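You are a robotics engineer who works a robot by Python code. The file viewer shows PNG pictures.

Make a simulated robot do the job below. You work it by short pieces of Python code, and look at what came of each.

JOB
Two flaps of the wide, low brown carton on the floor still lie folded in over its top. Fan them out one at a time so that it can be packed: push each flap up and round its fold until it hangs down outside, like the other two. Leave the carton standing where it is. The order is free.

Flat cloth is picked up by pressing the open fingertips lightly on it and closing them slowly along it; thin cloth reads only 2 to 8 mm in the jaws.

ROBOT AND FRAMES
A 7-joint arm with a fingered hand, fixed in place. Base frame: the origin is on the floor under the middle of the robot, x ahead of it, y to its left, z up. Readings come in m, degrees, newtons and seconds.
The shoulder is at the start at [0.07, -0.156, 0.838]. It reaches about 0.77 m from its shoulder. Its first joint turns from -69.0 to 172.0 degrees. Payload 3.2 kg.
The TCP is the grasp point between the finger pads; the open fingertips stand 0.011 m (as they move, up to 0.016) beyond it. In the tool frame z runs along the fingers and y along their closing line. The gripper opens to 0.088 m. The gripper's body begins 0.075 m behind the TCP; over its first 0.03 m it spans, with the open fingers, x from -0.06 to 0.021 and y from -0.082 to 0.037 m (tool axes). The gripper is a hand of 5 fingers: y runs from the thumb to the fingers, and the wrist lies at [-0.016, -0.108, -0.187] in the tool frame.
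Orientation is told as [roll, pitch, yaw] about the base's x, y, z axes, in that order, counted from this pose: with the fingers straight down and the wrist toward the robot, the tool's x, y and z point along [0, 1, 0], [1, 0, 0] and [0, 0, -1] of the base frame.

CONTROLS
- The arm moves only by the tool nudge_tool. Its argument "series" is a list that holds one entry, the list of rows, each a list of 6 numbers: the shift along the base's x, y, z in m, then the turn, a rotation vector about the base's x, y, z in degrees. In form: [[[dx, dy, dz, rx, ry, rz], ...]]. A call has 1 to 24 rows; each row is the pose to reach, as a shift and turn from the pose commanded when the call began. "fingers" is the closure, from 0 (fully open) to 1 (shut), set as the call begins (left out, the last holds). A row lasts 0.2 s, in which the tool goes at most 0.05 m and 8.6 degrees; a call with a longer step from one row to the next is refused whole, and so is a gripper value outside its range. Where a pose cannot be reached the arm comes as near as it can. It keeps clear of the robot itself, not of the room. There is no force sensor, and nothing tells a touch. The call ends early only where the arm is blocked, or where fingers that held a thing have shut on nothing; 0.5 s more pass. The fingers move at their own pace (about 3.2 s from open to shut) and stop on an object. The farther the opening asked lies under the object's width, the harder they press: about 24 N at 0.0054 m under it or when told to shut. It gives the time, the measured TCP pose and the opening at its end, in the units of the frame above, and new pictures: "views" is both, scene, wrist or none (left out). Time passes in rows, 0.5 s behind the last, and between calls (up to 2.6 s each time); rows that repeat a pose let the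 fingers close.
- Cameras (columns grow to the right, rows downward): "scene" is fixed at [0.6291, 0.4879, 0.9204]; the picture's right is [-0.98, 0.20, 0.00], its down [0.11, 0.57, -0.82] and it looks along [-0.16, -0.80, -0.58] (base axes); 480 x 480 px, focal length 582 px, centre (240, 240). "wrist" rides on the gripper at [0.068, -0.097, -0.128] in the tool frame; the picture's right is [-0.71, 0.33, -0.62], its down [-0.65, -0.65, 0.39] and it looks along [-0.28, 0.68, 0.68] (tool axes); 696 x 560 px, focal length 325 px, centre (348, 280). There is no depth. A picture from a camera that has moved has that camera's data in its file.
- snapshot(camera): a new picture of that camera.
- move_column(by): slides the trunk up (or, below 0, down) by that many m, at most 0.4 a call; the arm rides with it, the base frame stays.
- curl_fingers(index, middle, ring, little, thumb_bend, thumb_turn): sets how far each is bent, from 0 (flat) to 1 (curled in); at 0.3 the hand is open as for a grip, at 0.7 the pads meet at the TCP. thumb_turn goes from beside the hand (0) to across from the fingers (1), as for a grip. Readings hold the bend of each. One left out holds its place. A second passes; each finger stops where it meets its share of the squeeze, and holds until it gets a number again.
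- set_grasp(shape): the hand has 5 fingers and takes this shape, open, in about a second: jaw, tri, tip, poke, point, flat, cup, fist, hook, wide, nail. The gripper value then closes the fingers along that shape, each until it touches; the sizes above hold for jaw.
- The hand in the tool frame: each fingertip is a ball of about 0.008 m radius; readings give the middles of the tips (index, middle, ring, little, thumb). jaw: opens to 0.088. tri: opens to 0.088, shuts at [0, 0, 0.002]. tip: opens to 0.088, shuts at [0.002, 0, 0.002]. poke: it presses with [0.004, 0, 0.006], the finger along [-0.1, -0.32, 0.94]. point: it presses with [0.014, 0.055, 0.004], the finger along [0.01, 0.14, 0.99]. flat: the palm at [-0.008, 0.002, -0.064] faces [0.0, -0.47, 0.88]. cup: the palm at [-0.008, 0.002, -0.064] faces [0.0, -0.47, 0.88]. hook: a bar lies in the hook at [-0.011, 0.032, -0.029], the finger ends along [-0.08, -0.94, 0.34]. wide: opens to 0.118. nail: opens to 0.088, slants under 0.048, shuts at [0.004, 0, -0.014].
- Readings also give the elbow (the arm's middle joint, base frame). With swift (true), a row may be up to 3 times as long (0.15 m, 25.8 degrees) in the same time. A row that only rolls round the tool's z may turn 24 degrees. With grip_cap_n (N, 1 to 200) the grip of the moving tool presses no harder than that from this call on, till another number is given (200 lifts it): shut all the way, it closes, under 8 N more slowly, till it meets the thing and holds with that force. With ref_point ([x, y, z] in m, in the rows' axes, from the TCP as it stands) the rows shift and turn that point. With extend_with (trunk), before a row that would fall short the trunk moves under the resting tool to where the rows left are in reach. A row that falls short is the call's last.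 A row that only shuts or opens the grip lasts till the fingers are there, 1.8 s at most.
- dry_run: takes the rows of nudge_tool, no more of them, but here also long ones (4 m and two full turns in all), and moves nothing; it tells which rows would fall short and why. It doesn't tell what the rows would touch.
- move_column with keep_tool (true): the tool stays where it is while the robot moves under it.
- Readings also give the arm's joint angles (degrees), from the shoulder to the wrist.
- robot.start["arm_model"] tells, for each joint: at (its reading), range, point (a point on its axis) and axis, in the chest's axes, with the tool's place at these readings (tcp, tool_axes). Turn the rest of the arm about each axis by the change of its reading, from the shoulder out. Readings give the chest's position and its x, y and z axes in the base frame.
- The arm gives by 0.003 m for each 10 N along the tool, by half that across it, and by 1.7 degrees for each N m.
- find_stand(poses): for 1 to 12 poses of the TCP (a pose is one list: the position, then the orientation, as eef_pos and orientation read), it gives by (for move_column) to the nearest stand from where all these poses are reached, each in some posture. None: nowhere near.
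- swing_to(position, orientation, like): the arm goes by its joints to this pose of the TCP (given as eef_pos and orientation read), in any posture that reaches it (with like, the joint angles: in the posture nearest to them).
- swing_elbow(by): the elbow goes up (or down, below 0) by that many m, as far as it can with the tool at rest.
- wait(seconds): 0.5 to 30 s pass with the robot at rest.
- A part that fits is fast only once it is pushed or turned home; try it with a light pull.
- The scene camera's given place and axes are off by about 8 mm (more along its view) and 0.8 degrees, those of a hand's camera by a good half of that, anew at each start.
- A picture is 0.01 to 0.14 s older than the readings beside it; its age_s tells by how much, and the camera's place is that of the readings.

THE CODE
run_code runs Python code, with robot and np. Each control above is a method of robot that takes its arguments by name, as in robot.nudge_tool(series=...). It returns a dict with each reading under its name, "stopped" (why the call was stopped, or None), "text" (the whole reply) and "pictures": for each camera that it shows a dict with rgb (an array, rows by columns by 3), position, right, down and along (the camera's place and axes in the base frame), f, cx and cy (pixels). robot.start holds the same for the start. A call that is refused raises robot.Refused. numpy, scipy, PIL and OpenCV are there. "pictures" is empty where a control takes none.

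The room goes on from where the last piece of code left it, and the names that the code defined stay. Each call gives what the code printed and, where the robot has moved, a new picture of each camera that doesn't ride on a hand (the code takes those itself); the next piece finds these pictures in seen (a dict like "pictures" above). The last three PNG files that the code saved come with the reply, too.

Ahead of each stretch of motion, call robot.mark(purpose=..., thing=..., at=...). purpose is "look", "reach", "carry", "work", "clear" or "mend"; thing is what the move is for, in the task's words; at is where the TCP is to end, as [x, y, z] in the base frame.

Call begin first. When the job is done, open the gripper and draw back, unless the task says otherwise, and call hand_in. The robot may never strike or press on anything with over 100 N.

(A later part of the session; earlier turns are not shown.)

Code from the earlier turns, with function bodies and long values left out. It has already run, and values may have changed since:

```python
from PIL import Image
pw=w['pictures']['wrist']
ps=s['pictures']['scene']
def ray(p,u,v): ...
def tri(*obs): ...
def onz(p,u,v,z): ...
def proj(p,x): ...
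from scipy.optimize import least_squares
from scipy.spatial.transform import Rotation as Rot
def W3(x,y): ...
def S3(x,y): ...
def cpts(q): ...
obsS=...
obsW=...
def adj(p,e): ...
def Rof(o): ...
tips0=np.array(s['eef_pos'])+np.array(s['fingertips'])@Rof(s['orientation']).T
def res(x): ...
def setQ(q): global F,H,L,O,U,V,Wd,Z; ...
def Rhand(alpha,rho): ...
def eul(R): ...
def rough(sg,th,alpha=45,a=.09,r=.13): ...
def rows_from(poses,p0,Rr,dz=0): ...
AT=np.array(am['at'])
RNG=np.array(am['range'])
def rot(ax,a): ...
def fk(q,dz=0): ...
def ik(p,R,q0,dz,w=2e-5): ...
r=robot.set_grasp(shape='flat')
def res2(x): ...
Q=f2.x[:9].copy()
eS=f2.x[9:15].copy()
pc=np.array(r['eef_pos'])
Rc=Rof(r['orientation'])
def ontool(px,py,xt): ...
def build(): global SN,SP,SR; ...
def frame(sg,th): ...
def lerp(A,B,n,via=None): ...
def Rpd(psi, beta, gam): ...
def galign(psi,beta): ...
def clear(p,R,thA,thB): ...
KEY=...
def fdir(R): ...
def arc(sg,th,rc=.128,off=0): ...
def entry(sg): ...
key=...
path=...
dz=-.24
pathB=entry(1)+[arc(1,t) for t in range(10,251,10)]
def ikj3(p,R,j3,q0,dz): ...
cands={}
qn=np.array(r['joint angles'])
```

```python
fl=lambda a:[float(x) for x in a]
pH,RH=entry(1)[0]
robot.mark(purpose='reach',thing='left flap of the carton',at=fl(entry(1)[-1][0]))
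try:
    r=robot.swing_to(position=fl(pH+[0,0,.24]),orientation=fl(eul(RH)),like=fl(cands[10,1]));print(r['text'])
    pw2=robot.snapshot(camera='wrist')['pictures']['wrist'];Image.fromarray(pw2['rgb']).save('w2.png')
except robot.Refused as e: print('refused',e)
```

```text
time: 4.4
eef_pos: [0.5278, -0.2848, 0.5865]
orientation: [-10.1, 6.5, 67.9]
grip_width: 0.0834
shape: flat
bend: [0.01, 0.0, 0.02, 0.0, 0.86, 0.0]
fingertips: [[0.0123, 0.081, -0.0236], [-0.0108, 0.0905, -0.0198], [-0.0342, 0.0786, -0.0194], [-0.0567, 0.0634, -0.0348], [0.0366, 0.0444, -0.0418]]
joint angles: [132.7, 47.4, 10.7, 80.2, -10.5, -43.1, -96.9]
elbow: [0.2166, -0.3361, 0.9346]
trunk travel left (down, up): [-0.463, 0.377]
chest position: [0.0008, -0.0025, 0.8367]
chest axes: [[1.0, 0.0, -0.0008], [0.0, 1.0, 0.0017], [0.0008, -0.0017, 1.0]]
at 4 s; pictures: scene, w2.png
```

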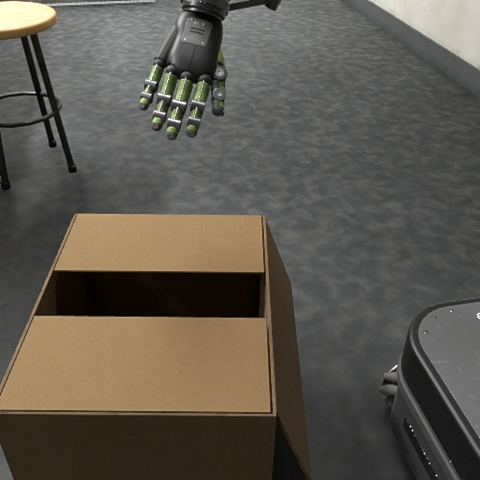

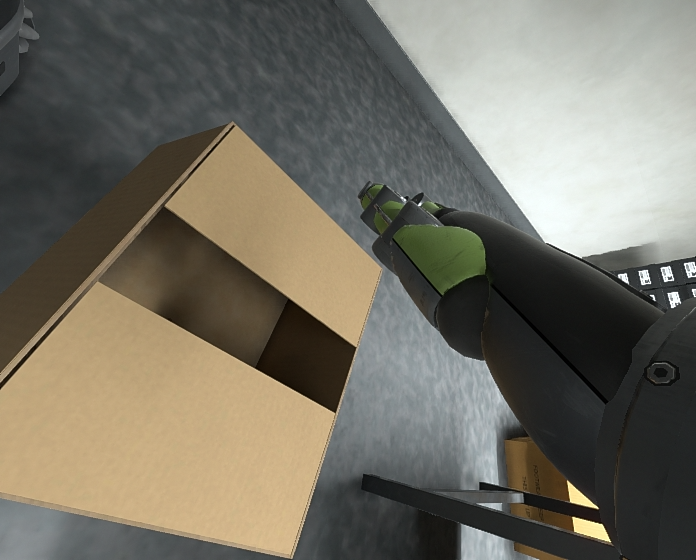

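```python
TIP=np.array(r['fingertips']);build()
def adjw(p,e):
    C=np.c_[p['right'],p['down'],p['along']];return adj(p,np.r_[C@e[:3],C@e[3:]])
obsW2=dict(nL=(232,122),fL=(383,270),Bn=(165,207),Bf=(356,347),An=(99,282),Af=(335,412),fR=(293,559),hL=(160,146))
tips2=np.array(r['eef_pos'])+TIP@Rof(r['orientation']).T
def res3(x):
    c=cpts(x[:9]);a=adj(ps,x[9:15]);o=[]
    for cam,ob,sd in((a,obsS,.7),(adjw(pw,x[15:21]),obsW,.7),(adjw(pw2,x[15:21]),obsW2,1.2)):
        for k,uv in ob.items(): o+=list((proj(cam,c[k])-uv)/sd)
    for t,uv in((tips0[0],S3(1003,311)),(tips0[4],S3(1178,298)),(tips2[0],(191,132)),(tips2[1],(172,134)),(tips2[2],(156,126)),(tips2[3],(143,106))): o+=list((proj(a,t)-uv)/1.5)
    return np.r_[o,x[9:12]/.006,x[12:15]/np.radians(.5),x[15:18]/.003,x[18:21]/np.radians(.3)]
f3=least_squares(res3,np.r_[Q,eS,np.zeros(6)]);print(Q);print(f3.x,f3.cost);print(np.sqrt(np.diag(np.linalg.inv(f3.jac.T@f3.jac)))[:9]);print(f3.fun.round(1))
Q=f3.x[:9].copy();eS=f3.x[9:15].copy();eW=f3.x[15:].copy();setQ(Q);pS=adj(ps,eS)
print(entry(1)[0][0],clear(np.array(r['eef_pos'])-[0,0,.24],Rof(r['orientation']),0,0))
```

```text
[ 0.4351 -0.1817 -0.2075  0.3236  0.4566  0.3597  0.1733  0.3429  0.1719]
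[ 0.4338 -0.1816 -0.2063  0.3239  0.4567  0.3594  0.1735  0.344   0.1717
 -0.0061  0.001  -0.0024  0.0018  0.009  -0.0038  0.0003  0.001  -0.0037
  0.0055  0.0016  0.0047] 10.283393667459627
[0.0007 0.0007 0.0035 0.0018 0.0023 0.0018 0.001  0.0056 0.0015]
[-0.5 -1.   0.  -0.3 -0.4 -0.5 -0.1  0.7  0.7  0.   0.   0.5  0.3  0.5
  0.1  0.4 -1.4 -0.6 -0.1 -0.2 -0.  -0.6 -0.5 -0.1  1.  -0.1  0.5  0.8
  0.   0.3  0.9  0.3 -0.1 -0.2  0.6 -0.6  0.2 -0.1  0.4 -0.1 -0.4  0.3
 -0.2  0.3 -0.4  1.2  0.5 -0.3 -0.8  0.2 -0.2  0.3  0.1 -0.1 -0.2  0.1
 -0.5  0.1  0.2 -0.4  0.4 -0.5 -1.   0.2 -0.4  0.2  1.  -0.4  0.1  0.3
 -1.2  1.   0.3  0.9]
[ 0.5257 -0.2878  0.3459]  A: 0.052 f2_0.1(r0.213) | 0.050 thumb(r0.199); B: 0.049 f1_0.0(r0.218) | -; wall - hang -
at 4 s; pictures: none, as the robot has not moved
```

```python
r=robot.move_column(by=-.24);print(r['text'])
def cur(): return np.array(r['eef_pos']),Rof(r['orientation'])
def steps(poses,st):
    a=[st]+list(poses)
    return np.array([[np.linalg.norm(y[0]-x[0]),np.degrees(Rot.from_matrix(y[1]@x[1].T).magnitude())] for x,y in zip(a,a[1:])])
def dry(poses):
    print(robot.dry_run(series=[rows_from(poses,*cur())])['text'].split('\n')[0])
dry(entry(1)[2::2]+[arc(1,t) for t in np.linspace(0,250,21)])
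pw3=robot.snapshot(camera='wrist')['pictures']['wrist'];Image.fromarray(pw3['rgb']).save('w3.png')
for p,R in entry(1): print('in',p.round(3),clear(p,R,0,0))
for th in(0,20,42,60,90,120,150,180,210,235,250):
    p,R=arc(1,th);print(th,p.round(3),clear(p,R,0,th))
```

```text
time: 7.8
eef_pos: [0.5274, -0.2849, 0.3475]
orientation: [-10.0, 6.5, 67.9]
grip_width: 0.0834
shape: flat
bend: [0.01, 0.0, 0.03, 0.0, 0.86, 0.0]
fingertips: [[0.0123, 0.081, -0.0236], [-0.0108, 0.0905, -0.0198], [-0.0342, 0.0786, -0.0194], [-0.0567, 0.0634, -0.0348], [0.0366, 0.0444, -0.0418]]
joint angles: [132.9, 47.1, 10.2, 80.2, -9.9, -43.2, -97.2]
elbow: [0.2191, -0.3352, 0.6956]
trunk travel left (down, up): [-0.223, 0.617]
chest position: [0.0011, -0.0013, 0.5971]
chest axes: [[1.0, 0.0, -0.0008], [0.0, 1.0, 0.0017], [0.0008, -0.0017, 1.0]]
every row is in reach
in [ 0.526 -0.288  0.346]  A: 0.049 f2_0.1(r0.210) | 0.048 thumb(r0.195); B: 0.051 f1_0.0(r0.221) | -; wall - hang -
in [ 0.528 -0.274  0.318]  A: 0.041 f2_0.4(r0.209) | 0.027 thumb(r0.192); B: 0.027 f1_0.0(r0.207) | -; wall 0.058 thumb(r-0.033) hang 0.058 thumb(r-0.053)
in [ 0.532 -0.257  0.294]  A: 0.037 f3_0.6(r0.204) | 0.026 thumb(r0.195); B: 0.016 f1_0.0(r0.190) | 0.043 thumb(r0.224); wall 0.051 thumb(r-0.009) hang 0.051 thumb(r-0.030)
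in [ 0.536 -0.238  0.271]  A: 0.036 f3_1.0(r0.207) | 0.014 thumb0(r0.182); B: 0.016 f1_0.4(r0.191) | 0.029 thumb(r0.204); wall 0.048 thumb(r-0.010) hang 0.048 thumb(r-0.030)
in [ 0.539 -0.224  0.261]  A: 0.043 f3_1.0(r0.221) | 0.014 thumb0(r0.196); B: 0.012 f1_0.6(r0.187) | 0.026 thumb(r0.190); wall 0.040 cam(r-0.072) hang 0.040 cam(r-0.070)
0 [ 0.541 -0.214  0.266]  A: 0.055 f3_1.0(r0.231) | 0.025 thumb0(r0.207); B: 0.002 f1_0.6(r0.177) | 0.017 thumb(r0.180); wall 0.045 cam(r-0.077) hang 0.045 cam(r-0.074)
20 [ 0.542 -0.196  0.316]  A: - | -; B: 0.002 f1_0.7(r0.178) | 0.017 thumb(r0.183); wall 0.056 thumb(r-0.034) hang 0.056 thumb(r-0.052)
42 [ 0.546 -0.159  0.365]  A: - | -; B: -0.000 f1_0.1(r0.129) | 0.015 thumb(r0.149); wall - hang -
60 [ 0.545 -0.127  0.389]  A: - | -; B: 0.000 f1_0.0(r0.127) | 0.021 thumb(r0.144); wall - hang -
90 [ 0.542 -0.053  0.403]  A: - | -; B: -0.000 f0_0.0(r0.128) | 0.020 thumb(r0.132); wall - hang -
120 [0.541 0.022 0.391]  A: - | -; B: 0.000 f0_0.0(r0.130) | 0.013 thumb(r0.127); wall - hang -
150 [0.534 0.089 0.353]  A: - | -; B: 0.000 f0_0.0(r0.135) | 0.005 thumb(r0.135); wall - hang -
180 [0.527 0.145 0.292]  A: - | -; B: 0.000 f2_0.0(r0.109) | 0.009 thumb(r0.162); wall - hang -
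210 [0.522 0.165 0.227]  A: - | -; B: 0.000 f2_0.0(r0.130) | 0.021 palm(r0.088); wall - hang -
235 [0.513 0.145 0.179]  A: - | -; B: 0.000 f3_0.0(r0.112) | 0.022 palm(r0.093); wall - hang -
250 [0.505 0.121 0.158]  A: - | -; B: 0.000 f3_0.0(r0.116) | 0.022 palm(r0.092); wall 0.048 palm(r0.075) hang 0.049 palm(r0.069)
at 8 s; pictures: scene, w3.png
```

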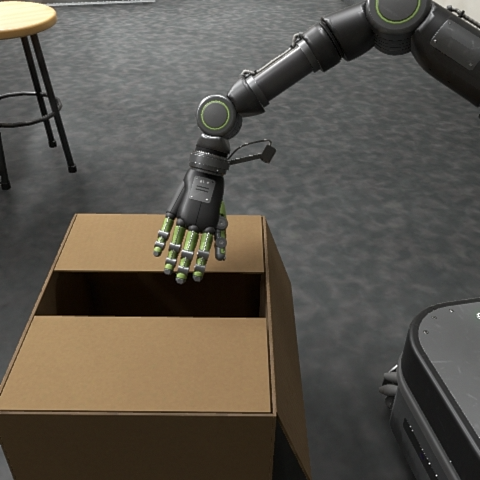

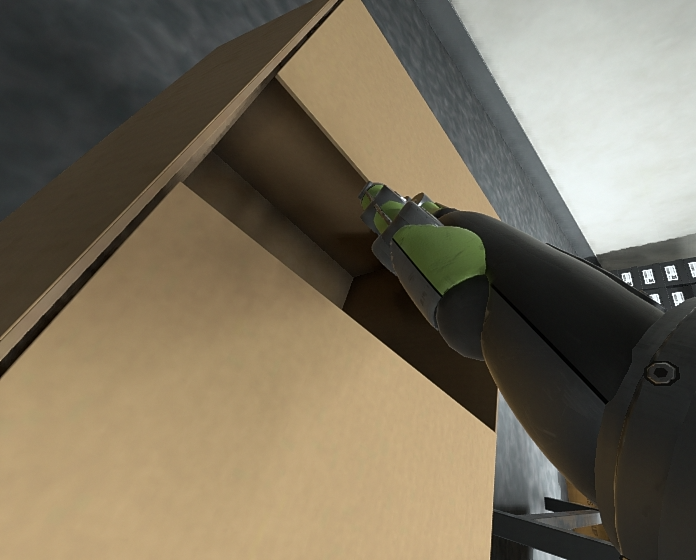

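```python
c=cpts(Q);cw=adjw(pw3,eW);errs=[]
for k,uv in dict(Bn=(277,73),An=(182,183),Af=(495,431)).items():
    o,d=ray(cw,*uv);e=(c[k]-o)-d*((c[k]-o)@d);print(k,proj(cw,c[k]),e);errs.append(np.linalg.norm(e))
def go(poses,**kw):
    global r
    st=steps(poses,cur());assert st[:,0].max()<.05 and st[:,1].max()<8.6,st
    r=robot.nudge_tool(series=[rows_from(poses,*cur())],**kw);print(r['text']);print('aim',poses[-1][0],eul(poses[-1][1]))
    if 'wrist' in r['pictures']: Image.fromarray(r['pictures']['wrist']['rgb']).save('w.png')
def entry(sg):
    p,R=arc(sg,0);fd=fdir(R);N=sg*np.cross(U,fd)
    return [(p-fd*k-N*c,R) for k,c in((.11,.004),(.092,.009),(.068,.012),(.043,.013),(.02,.012),(.004,.009))]
if max(errs)<.007:
    go(entry(1)[1:],views='wrist')
```

```text
Bn [277.4856  77.7091] [ 0.0017 -0.0014 -0.0014]
An [181.9412 184.4473] [ 0.0003 -0.0005 -0.0003]
Af [494.4901 433.4787] [-0.0001 -0.0023 -0.0005]
time: 9.3
eef_pos: [0.5399, -0.2239, 0.2629]
orientation: [-10.1, 6.6, 67.9]
grip_width: 0.0834
shape: flat
bend: [0.01, 0.0, 0.01, 0.0, 0.86, 0.0]
fingertips: [[0.0123, 0.081, -0.0236], [-0.0108, 0.0905, -0.0198], [-0.0338, 0.0797, -0.0197], [-0.0567, 0.0634, -0.0348], [0.0366, 0.0444, -0.0418]]
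joint angles: [114.1, 40.9, 20.3, 77.5, -5.9, -31.0, -98.6]
elbow: [0.2586, -0.3128, 0.6531]
joints allow a turn about the tool's z of: [210.0, -60.0]
trunk travel left (down, up): [-0.223, 0.617]
chest position: [0.0011, -0.0012, 0.5972]
chest axes: [[1.0, 0.0, -0.0008], [0.0, 1.0, 0.0014], [0.0008, -0.0014, 1.0]]
aim [ 0.5392 -0.2231  0.2629] [-10.1704   6.5258  68.0307]
at 9 s; pictures: scene, w.png
```

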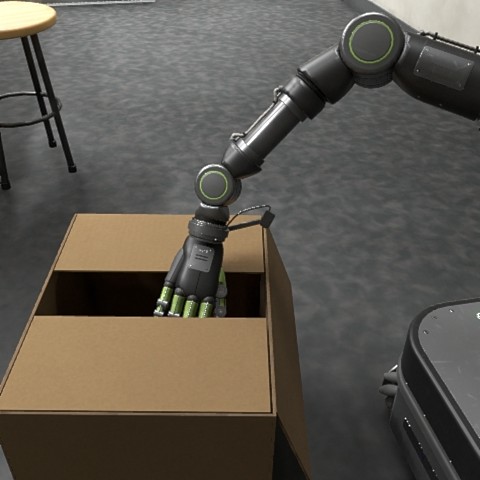

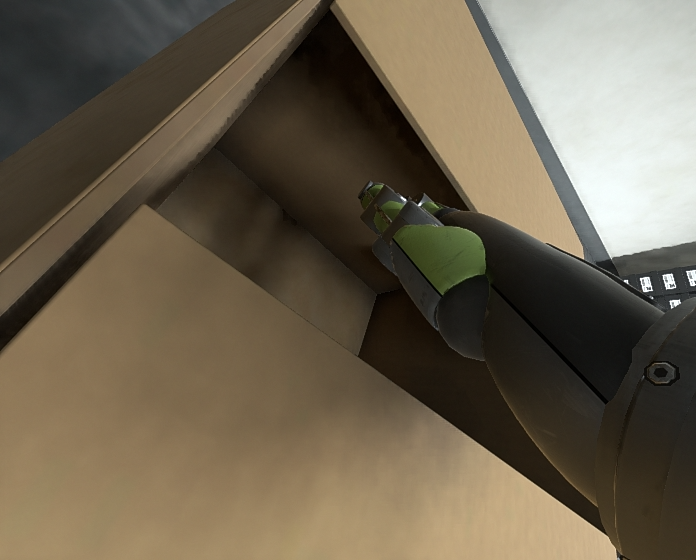

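```python
robot.mark(purpose='work',thing='left flap of the carton',at=fl(arc(1,248)[0]))
go([arc(1,t) for t in (1,5,10,16,23,30,37,44,52,60,68,76,84,92,100,108,115,120)],views='wrist')
```

```text
time: 13.5
eef_pos: [0.5398, 0.0245, 0.3919]
orientation: [-3.2, -19.1, 37.4]
grip_width: 0.0834
shape: flat
bend: [0.01, 0.0, 0.0, 0.0, 0.86, 0.0]
fingertips: [[0.0123, 0.081, -0.0236], [-0.0108, 0.0905, -0.0198], [-0.0353, 0.0819, -0.024], [-0.0567, 0.0634, -0.0348], [0.0366, 0.0444, -0.0418]]
joint angles: [127.4, 31.0, 35.7, 111.8, 15.9, 18.8, -72.6]
elbow: [0.2609, -0.2702, 0.7125]
joints allow a turn about the tool's z of: [330.0, -170.0]
trunk travel left (down, up): [-0.223, 0.617]
chest position: [0.001, -0.0009, 0.5969]
chest axes: [[1.0, 0.0, -0.0007], [0.0, 1.0, 0.001], [0.0007, -0.001, 1.0]]
aim [0.5412 0.0215 0.3912] [ -2.9397 -19.1074  37.0607]
at 14 s; pictures: scene, w.png
```

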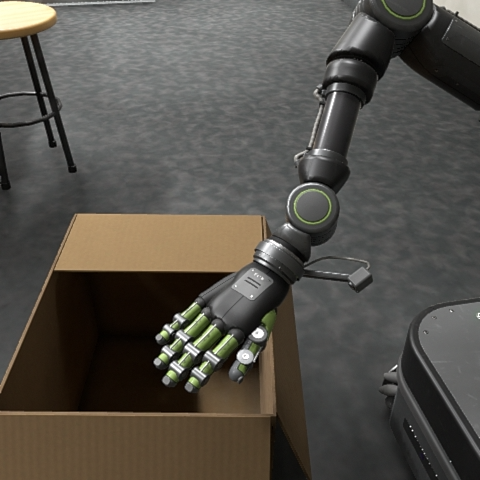

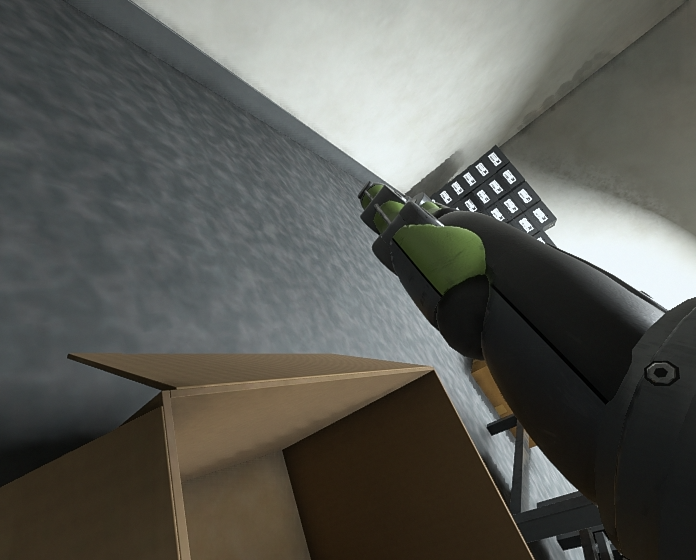

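```python
pw4=robot.snapshot(camera='wrist')['pictures']['wrist'];cw=adjw(pw4,eW)
for k in('nL','fL'):print(k,proj(cw,c[k]))
for th in(220,230,240,245,250,255,260):
    h,d,t=frame(1,th);h=h+V*.003;print(th,proj(cw,h+d*.172+U*.008),proj(cw,h+d*.172+U*(Wd-.008)))
Image.fromarray(pw4['rgb']).save('w.png')
```

```text
nL [165.1198 393.5219]
fL [435.7416 367.5719]
220 [ 85.8469 292.794 ] [337.9592 323.7764]
230 [ 75.3266 328.6051] [333.3096 341.3792]
240 [ 66.5639 366.3704] [331.0714 359.8265]
245 [ 62.8526 386.0686] [330.8834 369.2953]
250 [ 59.6043 406.3623] [331.332  378.8874]
255 [ 56.8388 427.295 ] [332.4298 388.5705]
260 [ 54.5821 448.9135] [334.1902 398.3102]
at 14 s; pictures: w.png
```

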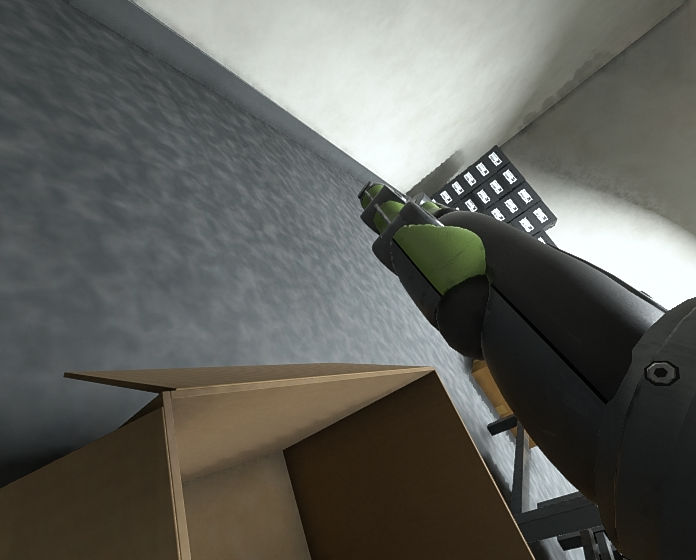

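```python
sn=robot.snapshot(camera='wrist');print(sn['text'][:60]);pw5=sn['pictures']['wrist']
Image.fromarray(np.vstack([pw4['rgb'][330:440,40:460],pw5['rgb'][330:440,40:460]])).resize((1260,660),Image.BICUBIC).save('w.png')
tr=lerp(cur(),entry(-1)[0],16,via=[.55,-.09,.42])
pathA=tr+entry(-1)[1:]+[arc(-1,t) for t in range(0,121,10)]
q=np.array(r['joint angles'])
for i,(p,R) in enumerate(pathA):
    q,e=ik(p,R,q,-.24);th=max(0,(i-21)*10)
    print(i,q.round(0),round(e,4),fk(q,-.24)[2][3].round(2),clear(p,R,th,242))
print(steps(tr,cur()).max(0))
dry(tr[1::2]+entry(-1)[1::2]+[arc(-1,t) for t in range(0,121,10)])
```

```text
taken
0 [129.  32.  35. 114.  20.  24. -70.] 0.0 [ 0.26 -0.27  0.72]  A: - | -; B: - | -; wall - hang -
1 [130.  32.  35. 116.  24.  30. -67.] 0.0 [ 0.25 -0.28  0.72]  A: - | -; B: - | -; wall - hang -
2 [131.  32.  35. 117.  29.  35. -65.] 0.0 [ 0.25 -0.28  0.72]  A: - | -; B: - | -; wall - hang -
3 [131.  32.  35. 118.  33.  40. -62.] 0.0 [ 0.25 -0.28  0.72]  A: - | -; B: - | -; wall - hang -
4 [131.  32.  36. 118.  38.  44. -59.] 0.0 [ 0.25 -0.28  0.72]  A: - | -; B: - | -; wall - hang -
5 [131.  32.  37. 118.  43.  49. -56.] 0.0 [ 0.25 -0.27  0.72]  A: - | -; B: - | -; wall - hang -
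6 [130.  31.  38. 117.  47.  53. -53.] 0.0 [ 0.25 -0.27  0.72]  A: - | -; B: - | -; wall - hang -
7 [129.  30.  39. 115.  52.  57. -50.] 0.0 [ 0.26 -0.27  0.72]  A: - | -; B: - | -; wall - hang -
8 [128.  29.  40. 113.  57.  60. -47.] 0.0 [ 0.26 -0.26  0.72]  A: - | -; B: - | -; wall - hang -
9 [126.  28.  42. 110.  62.  63. -44.] 0.0 [ 0.27 -0.26  0.71]  A: - | -; B: - | -; wall - hang -
10 [124.  27.  43. 107.  66.  67. -41.] 0.0 [ 0.27 -0.25  0.71]  A: - | -; B: - | -; wall - hang -
11 [122.  26.  44. 103.  71.  69. -38.] 0.0 [ 0.28 -0.25  0.7 ]  A: - | -; B: - | -; wall - hang -
12 [120.  25.  45.  99.  75.  72. -36.] 0.0 [ 0.28 -0.24  0.7 ]  A: - | -; B: - | -; wall - hang -
13 [118.  23.  47.  94.  80.  74. -33.] 0.0 [ 0.29 -0.24  0.69]  A: - | -; B: - | -; wall - hang -
14 [115.  22.  48.  89.  84.  77. -31.] 0.0 [ 0.29 -0.23  0.68]  A: - | -; B: - | -; wall - hang -
15 [113.  21.  49.  83.  88.  79. -28.] 0.0 [ 0.3  -0.22  0.67]  A: 0.053 f1_0.0(r0.221) | -; B: - | -; wall - hang -
16 [111.  21.  48.  84.  86.  77. -27.] 0.0 [ 0.3  -0.23  0.67]  A: 0.037 f1_0.0(r0.213) | -; B: - | -; wall - hang -
17 [109.  23.  46.  84.  85.  74. -26.] 0.0 [ 0.3  -0.23  0.66]  A: 0.020 f1_0.0(r0.200) | -; B: - | -; wall - hang -
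18 [108.  24.  44.  85.  82.  72. -26.] 0.0 [ 0.3  -0.24  0.65]  A: 0.013 f1_0.1(r0.190) | 0.056 thumb(r0.235); B: - | -; wall 0.054 palm(r-0.040) hang 0.054 palm(r-0.058)
19 [106.  26.  42.  85.  80.  69. -25.] 0.0 [ 0.3  -0.25  0.64]  A: 0.013 f1_0.4(r0.190) | 0.038 thumb(r0.220); B: - | -; wall 0.046 palm(r-0.031) hang 0.046 palm(r-0.048)
20 [106.  27.  41.  86.  79.  68. -25.] 0.0 [ 0.3  -0.25  0.64]  A: 0.010 f1_0.6(r0.187) | 0.027 thumb(r0.207); B: - | -; wall 0.041 palm(r-0.028) hang 0.041 palm(r-0.045)
21 [107.  29.  41.  87.  79.  68. -25.] 0.0 [ 0.29 -0.26  0.64]  A: 0.002 f1_0.6(r0.178) | 0.017 thumb(r0.198); B: - | -; wall 0.042 palm(r-0.030) hang 0.042 palm(r-0.047)
22 [111.  29.  39.  91.  76.  71. -24.] 0.0 [ 0.29 -0.26  0.66]  A: 0.002 f1_0.6(r0.174) | 0.017 thumb(r0.197); B: - | -; wall 0.051 palm(r-0.039) hang 0.051 palm(r-0.056)
23 [115.  30.  37.  96.  74.  74. -24.] 0.0 [ 0.28 -0.26  0.67]  A: 0.002 f1_0.7(r0.178) | 0.018 thumb(r0.194); B: - | -; wall - hang -
24 [120.  32.  35. 101.  71.  75. -25.] 0.0 [ 0.27 -0.27  0.69]  A: 0.001 f1_0.7(r0.174) | 0.019 palm(r0.204); B: - | -; wall - hang -
25 [125.  35.  32. 105.  68.  76. -27.] 0.0 [ 0.26 -0.29  0.7 ]  A: 0.000 f1_0.1(r0.130) | 0.019 palm(r0.199); B: - | -; wall - hang -
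26 [130.  37.  29. 109.  65.  76. -29.] 0.0 [ 0.24 -0.3   0.71]  A: -0.000 f1_0.0(r0.126) | 0.026 palm(r0.195); B: - | -; wall - hang -
27 [135.  41.  26. 114.  61.  76. -32.] 0.0 [ 0.23 -0.31  0.72]  A: 0.000 f1_0.0(r0.130) | 0.033 palm(r0.185); B: - | -; wall - hang -
28 [141.  44.  20. 118.  56.  74. -35.] 0.0 [ 0.21 -0.32  0.72]  A: 0.000 f3_0.0(r0.126) | 0.038 palm(r0.175); B: - | -; wall - hang -
29 [146.  48.  14. 121.  51.  72. -38.] 0.0 [ 0.19 -0.34  0.73]  A: 0.000 f3_0.0(r0.127) | 0.045 palm(r0.165); B: - | -; wall - hang -
30 [153.  50.   6. 124.  45.  69. -41.] 0.0 [ 0.17 -0.35  0.73]  A: 0.000 f3_0.0(r0.129) | 0.049 palm(r0.155); B: - | -; wall - hang -
31 [160.  52.  -4. 125.  39.  64. -43.] 0.0 [ 0.15 -0.35  0.73]  A: 0.000 f3_0.0(r0.130) | 0.050 palm(r0.145); B: - | -; wall - hang -
32 [167.  52. -14. 126.  34.  57. -43.] 0.0 [ 0.13 -0.36  0.73]  A: 0.000 f3_0.0(r0.131) | 0.049 palm(r0.136); B: - | -; wall - hang -
33 [168.  46. -22. 126.  27.  47. -36.] 0.0 [ 0.13 -0.34  0.75]  A: 0.000 f3_0.0(r0.133) | 0.047 palm(r0.129); B: - | -; wall - hang -
[0.0144 7.8543]
every row is in reach
at 14 s; pictures: scene, w.png
```

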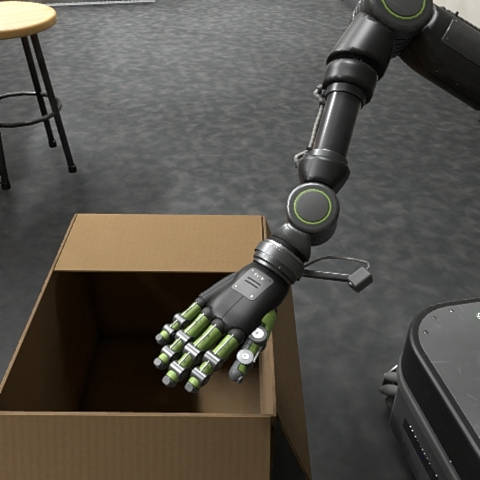

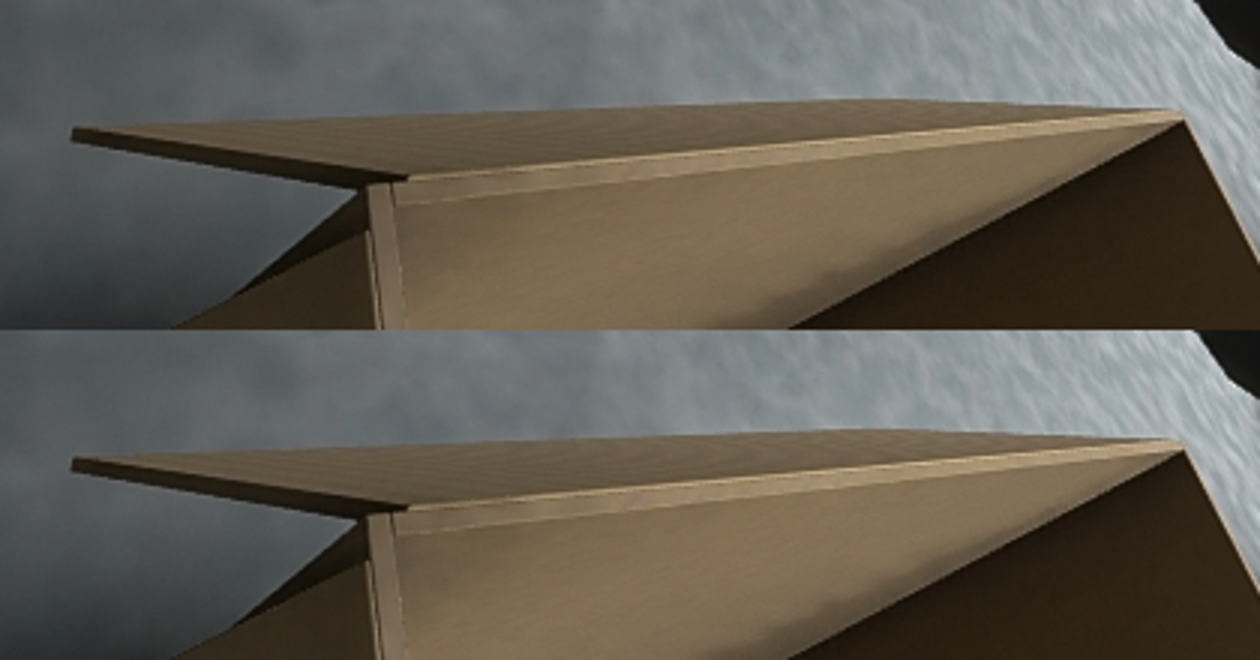

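```python
TIP=np.array(r['fingertips']);build()
KEY[-1][0]=(0,-55,39,galign(-55,39),.14);KEY[-1][1]=(38,-52,31,galign(-52,31),.14);KEY[-1][2]=(110,-38,24,14,.145)
en=entry(-1)
tr=lerp(cur(),en[1],15,via=en[1][0]-fdir(en[1][1])*.08)+en[2:]
print(steps(tr,cur()).max(0))
for p,R in tr[8:]: print(clear(p,R,0,242))
upA=[arc(-1,t) for t in (1,5,10,16,23,30,37,44,52,60,68,76,84,92,100,108,115,120)]
dry(tr[1::2]+upA[1::2])
```

```text
[0.025  7.8824]
 A: - | -; B: - | -; wall - hang -
 A: - | -; B: - | -; wall - hang -
 A: - | -; B: - | -; wall - hang -
 A: - | -; B: - | -; wall - hang -
 A: - | -; B: - | -; wall - hang -
 A: 0.048 f2_0.0(r0.224) | -; B: - | -; wall - hang -
 A: 0.038 f2_0.0(r0.216) | -; B: - | -; wall - hang -
 A: 0.021 f1_0.0(r0.201) | -; B: - | -; wall 0.059 palm(r-0.051) hang 0.059 palm(r-0.068)
 A: 0.013 f1_0.1(r0.189) | -; B: - | -; wall 0.046 palm(r-0.045) hang 0.046 palm(r-0.060)
 A: 0.013 f1_0.4(r0.188) | 0.042 thumb(r0.223); B: - | -; wall 0.036 palm(r-0.042) hang 0.036 palm(r-0.055)
 A: 0.010 f1_0.6(r0.185) | 0.028 palm(r0.216); B: - | -; wall 0.030 palm(r-0.033) hang 0.030 palm(r-0.046)
every row is in reach
at 14 s; pictures: scene
```

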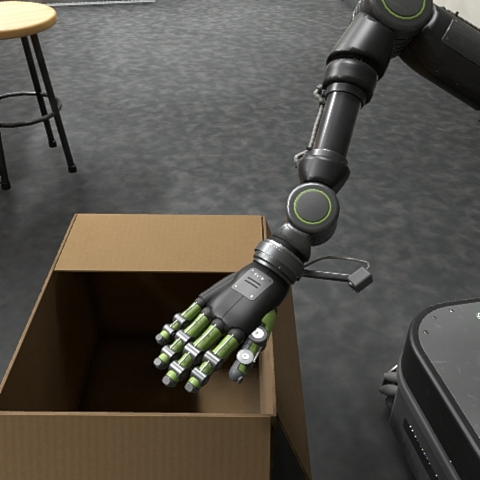

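```python
p,R=arc(-1,0);fd=fdir(R);N=-np.cross(U,fd)
en=[(p-fd*k-N*c_,R) for k,c_ in((.092,.018),(.068,.02),(.043,.018),(.02,.015),(.004,.009))]
tr=lerp(cur(),en[0],15,via=en[0][0]-fd*.08)+en[1:]
print(clear(*en[2],0,242),clear(*en[3],0,242))
robot.mark(purpose='reach',thing='right flap of the carton',at=fl(en[-1][0]))
go(tr,views='wrist')
```

```text
A: 0.018 f1_0.1(r0.193) | -; B: - | -; wall 0.044 palm(r-0.048) hang 0.044 palm(r-0.062)  A: 0.016 f1_0.4(r0.190) | 0.044 thumb(r0.225); B: - | -; wall 0.034 palm(r-0.040) hang 0.034 palm(r-0.053)
time: 17.8
eef_pos: [0.5618, -0.189, 0.2602]
orientation: [18.0, 0.4, -82.5]
grip_width: 0.0834
shape: flat
bend: [0.01, 0.0, 0.0, 0.0, 0.86, 0.0]
fingertips: [[0.0123, 0.081, -0.0236], [-0.0108, 0.0905, -0.0198], [-0.0353, 0.0819, -0.024], [-0.0567, 0.0634, -0.0348], [0.0366, 0.0444, -0.0418]]
joint angles: [99.7, 29.2, 45.9, 86.6, 63.7, 72.4, -22.6]
elbow: [0.2995, -0.257, 0.615]
joints allow a turn about the tool's z of: [130.0, -110.0]
trunk travel left (down, up): [-0.223, 0.617]
chest position: [0.0005, -0.0012, 0.5967]
chest axes: [[1.0, 0.0001, -0.001], [-0.0001, 1.0, 0.0011], [0.001, -0.0011, 1.0]]
aim [ 0.5602 -0.1885  0.2622] [ 18.2629   0.1505 -82.2676]
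at 18 s; pictures: scene, w.png
```

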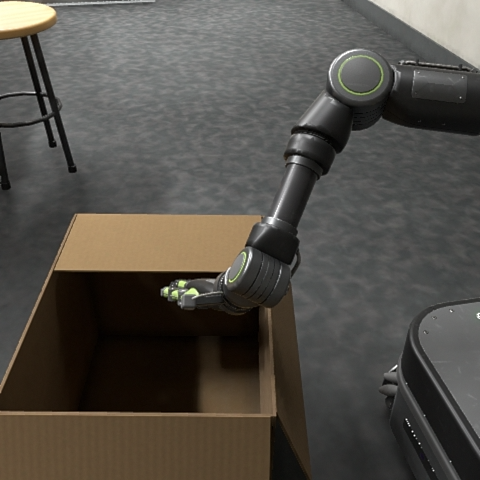

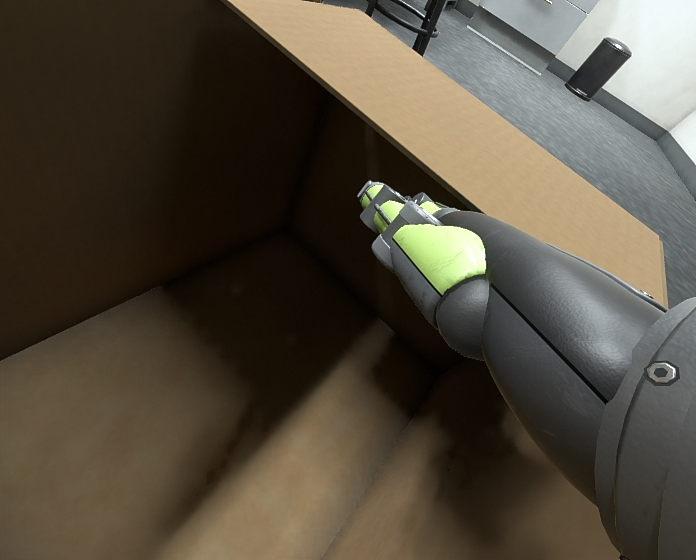

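```python
robot.mark(purpose='work',thing='right flap of the carton',at=fl(upA[-1][0]))
go(upA,views='wrist')
```

```text
time: 22.1
eef_pos: [0.4877, -0.3985, 0.4033]
orientation: [13.4, -16.4, -56.5]
grip_width: 0.0834
shape: flat
bend: [0.01, 0.0, 0.0, 0.0, 0.86, 0.0]
fingertips: [[0.0123, 0.081, -0.0236], [-0.0108, 0.0905, -0.0198], [-0.0353, 0.0819, -0.024], [-0.0567, 0.0634, -0.0348], [0.0366, 0.0444, -0.0418]]
joint angles: [148.0, 104.2, 27.1, 121.1, 24.4, 72.4, -88.9]
elbow: [0.0656, -0.3994, 0.5462]
joints allow a turn about the tool's z of: [290.0, -50.0]
trunk travel left (down, up): [-0.223, 0.617]
chest position: [0.0005, -0.0012, 0.597]
chest axes: [[1.0, 0.0, -0.0002], [0.0, 1.0, 0.0019], [0.0002, -0.0019, 1.0]]
aim [ 0.4879 -0.395   0.4015] [ 13.3146 -16.1801 -56.5298]
at 22 s; pictures: scene, w.png
```

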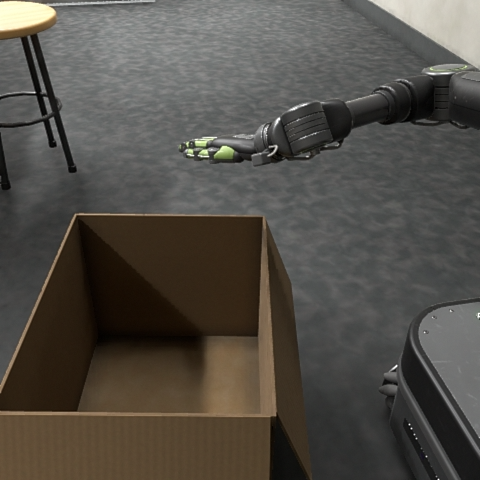

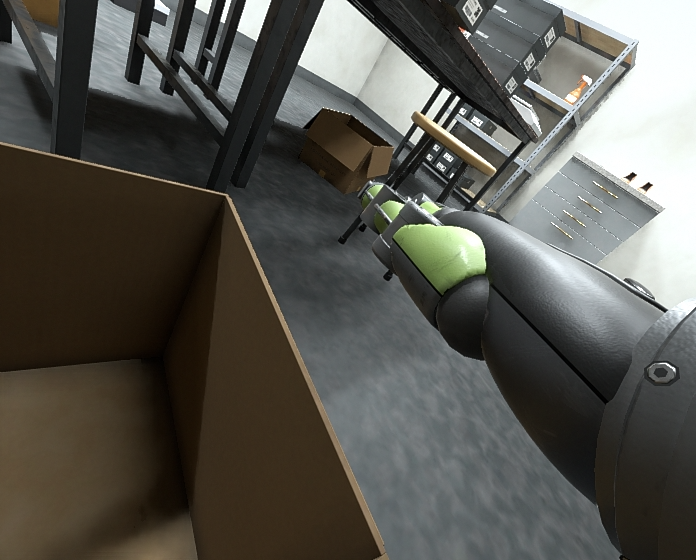

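```python
pw6=robot.snapshot(camera='wrist')['pictures']['wrist'];cw=adjw(pw6,eW);h,d,t=frame(-1,242)
for sh in([0,0,0],[0,0,.24],[-.05,-.09,.1],[-.03,-.1,.12]):
    cc=dict(cw);cc['position']=cw['position']+sh;y=cc['position']-h
    print(sh,np.degrees(np.arctan2(y[2],y@V)),proj(cc,h+U*Wd),proj(cc,h+d*.172+U*Wd),proj(cc,h+d*.172))
    if sh[1]: dry([(cur()[0]+sh,cur()[1])])
```

```text
[0, 0, 0] 52.6378608385306 [222.5937 194.2274] [242.5393 287.5898] [347.4632 560.036 ]
[0, 0, 0.24] 71.31731659076607 [171.229  325.7743] [198.1339 373.6587] [254.2717 609.0293]
[-0.05, -0.09, 0.1] 80.7541650414066 [102.3154 231.6769] [153.6073 315.5355] [204.0345 606.3775]
every row is in reach
[-0.03, -0.1, 0.12] 82.36809803001354 [ 94.4898 256.8289] [148.4079 334.9988] [196.4744 643.3214]
every row is in reach
at 22 s; pictures: scene
```

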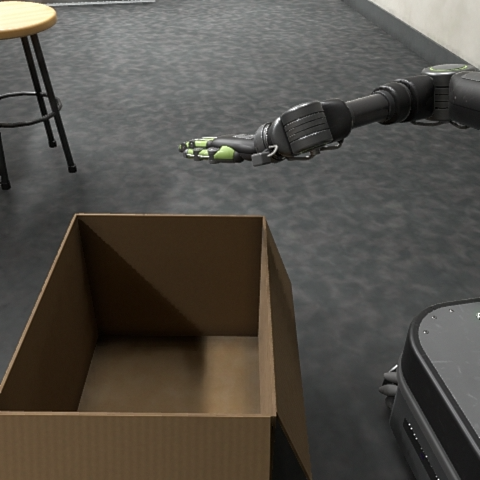

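```python
p,R=cur();sh=np.array([-.05,-.10,.11])
robot.mark(purpose='clear',thing='carton',at=fl(p+sh))
go([(p+sh*k,R) for k in(.1,.3,.52,.74,.92,1)],views='wrist')
cw=adjw(r['pictures']['wrist'],eW);print(proj(cw,c['fR']))
for th in(235,240,245,250):
    h,d,t=frame(-1,th);h=h-V*.003;print(th,proj(cw,h+d*.172+U*(Wd-.008)))
```

```text
time: 24.0
eef_pos: [0.4359, -0.496, 0.5138]
orientation: [13.5, -16.4, -56.5]
grip_width: 0.0834
shape: flat
bend: [0.01, 0.0, 0.0, 0.0, 0.86, 0.0]
fingertips: [[0.0123, 0.081, -0.0236], [-0.0108, 0.0905, -0.0198], [-0.0353, 0.0819, -0.024], [-0.0567, 0.0634, -0.0348], [0.0366, 0.0444, -0.0418]]
joint angles: [149.2, 117.6, 56.8, 116.4, 39.5, 78.2, -124.1]
elbow: [0.0387, -0.3873, 0.5089]
joints allow a turn about the tool's z of: [160.0, -30.0]
trunk travel left (down, up): [-0.223, 0.617]
chest position: [0.0004, -0.0013, 0.5973]
chest axes: [[1.0, 0.0, 0.0], [0.0, 1.0, 0.002], [0.0, -0.002, 1.0]]
aim [ 0.4377 -0.4985  0.5133] [ 13.4 -16.4 -56.5]
[ 96.1989 234.8529]
235 [164.3521 317.7946]
240 [153.977  321.3968]
245 [143.0603 324.6175]
250 [131.6015 327.4383]
at 24 s; pictures: scene, w.png
```

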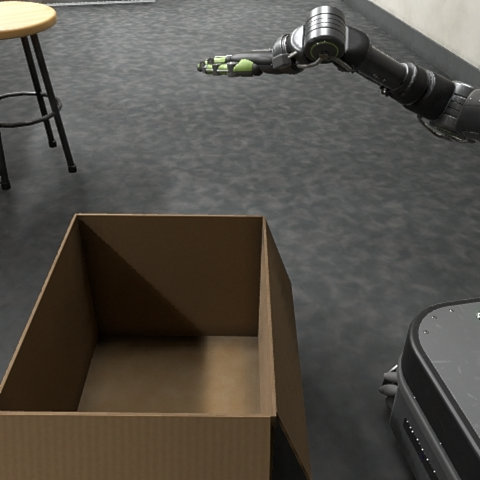

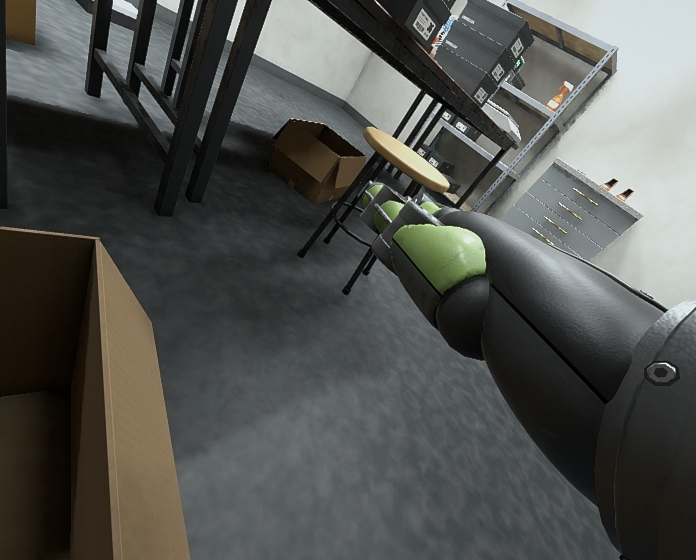

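Request:
hand_in()

```text
Handed in.
```

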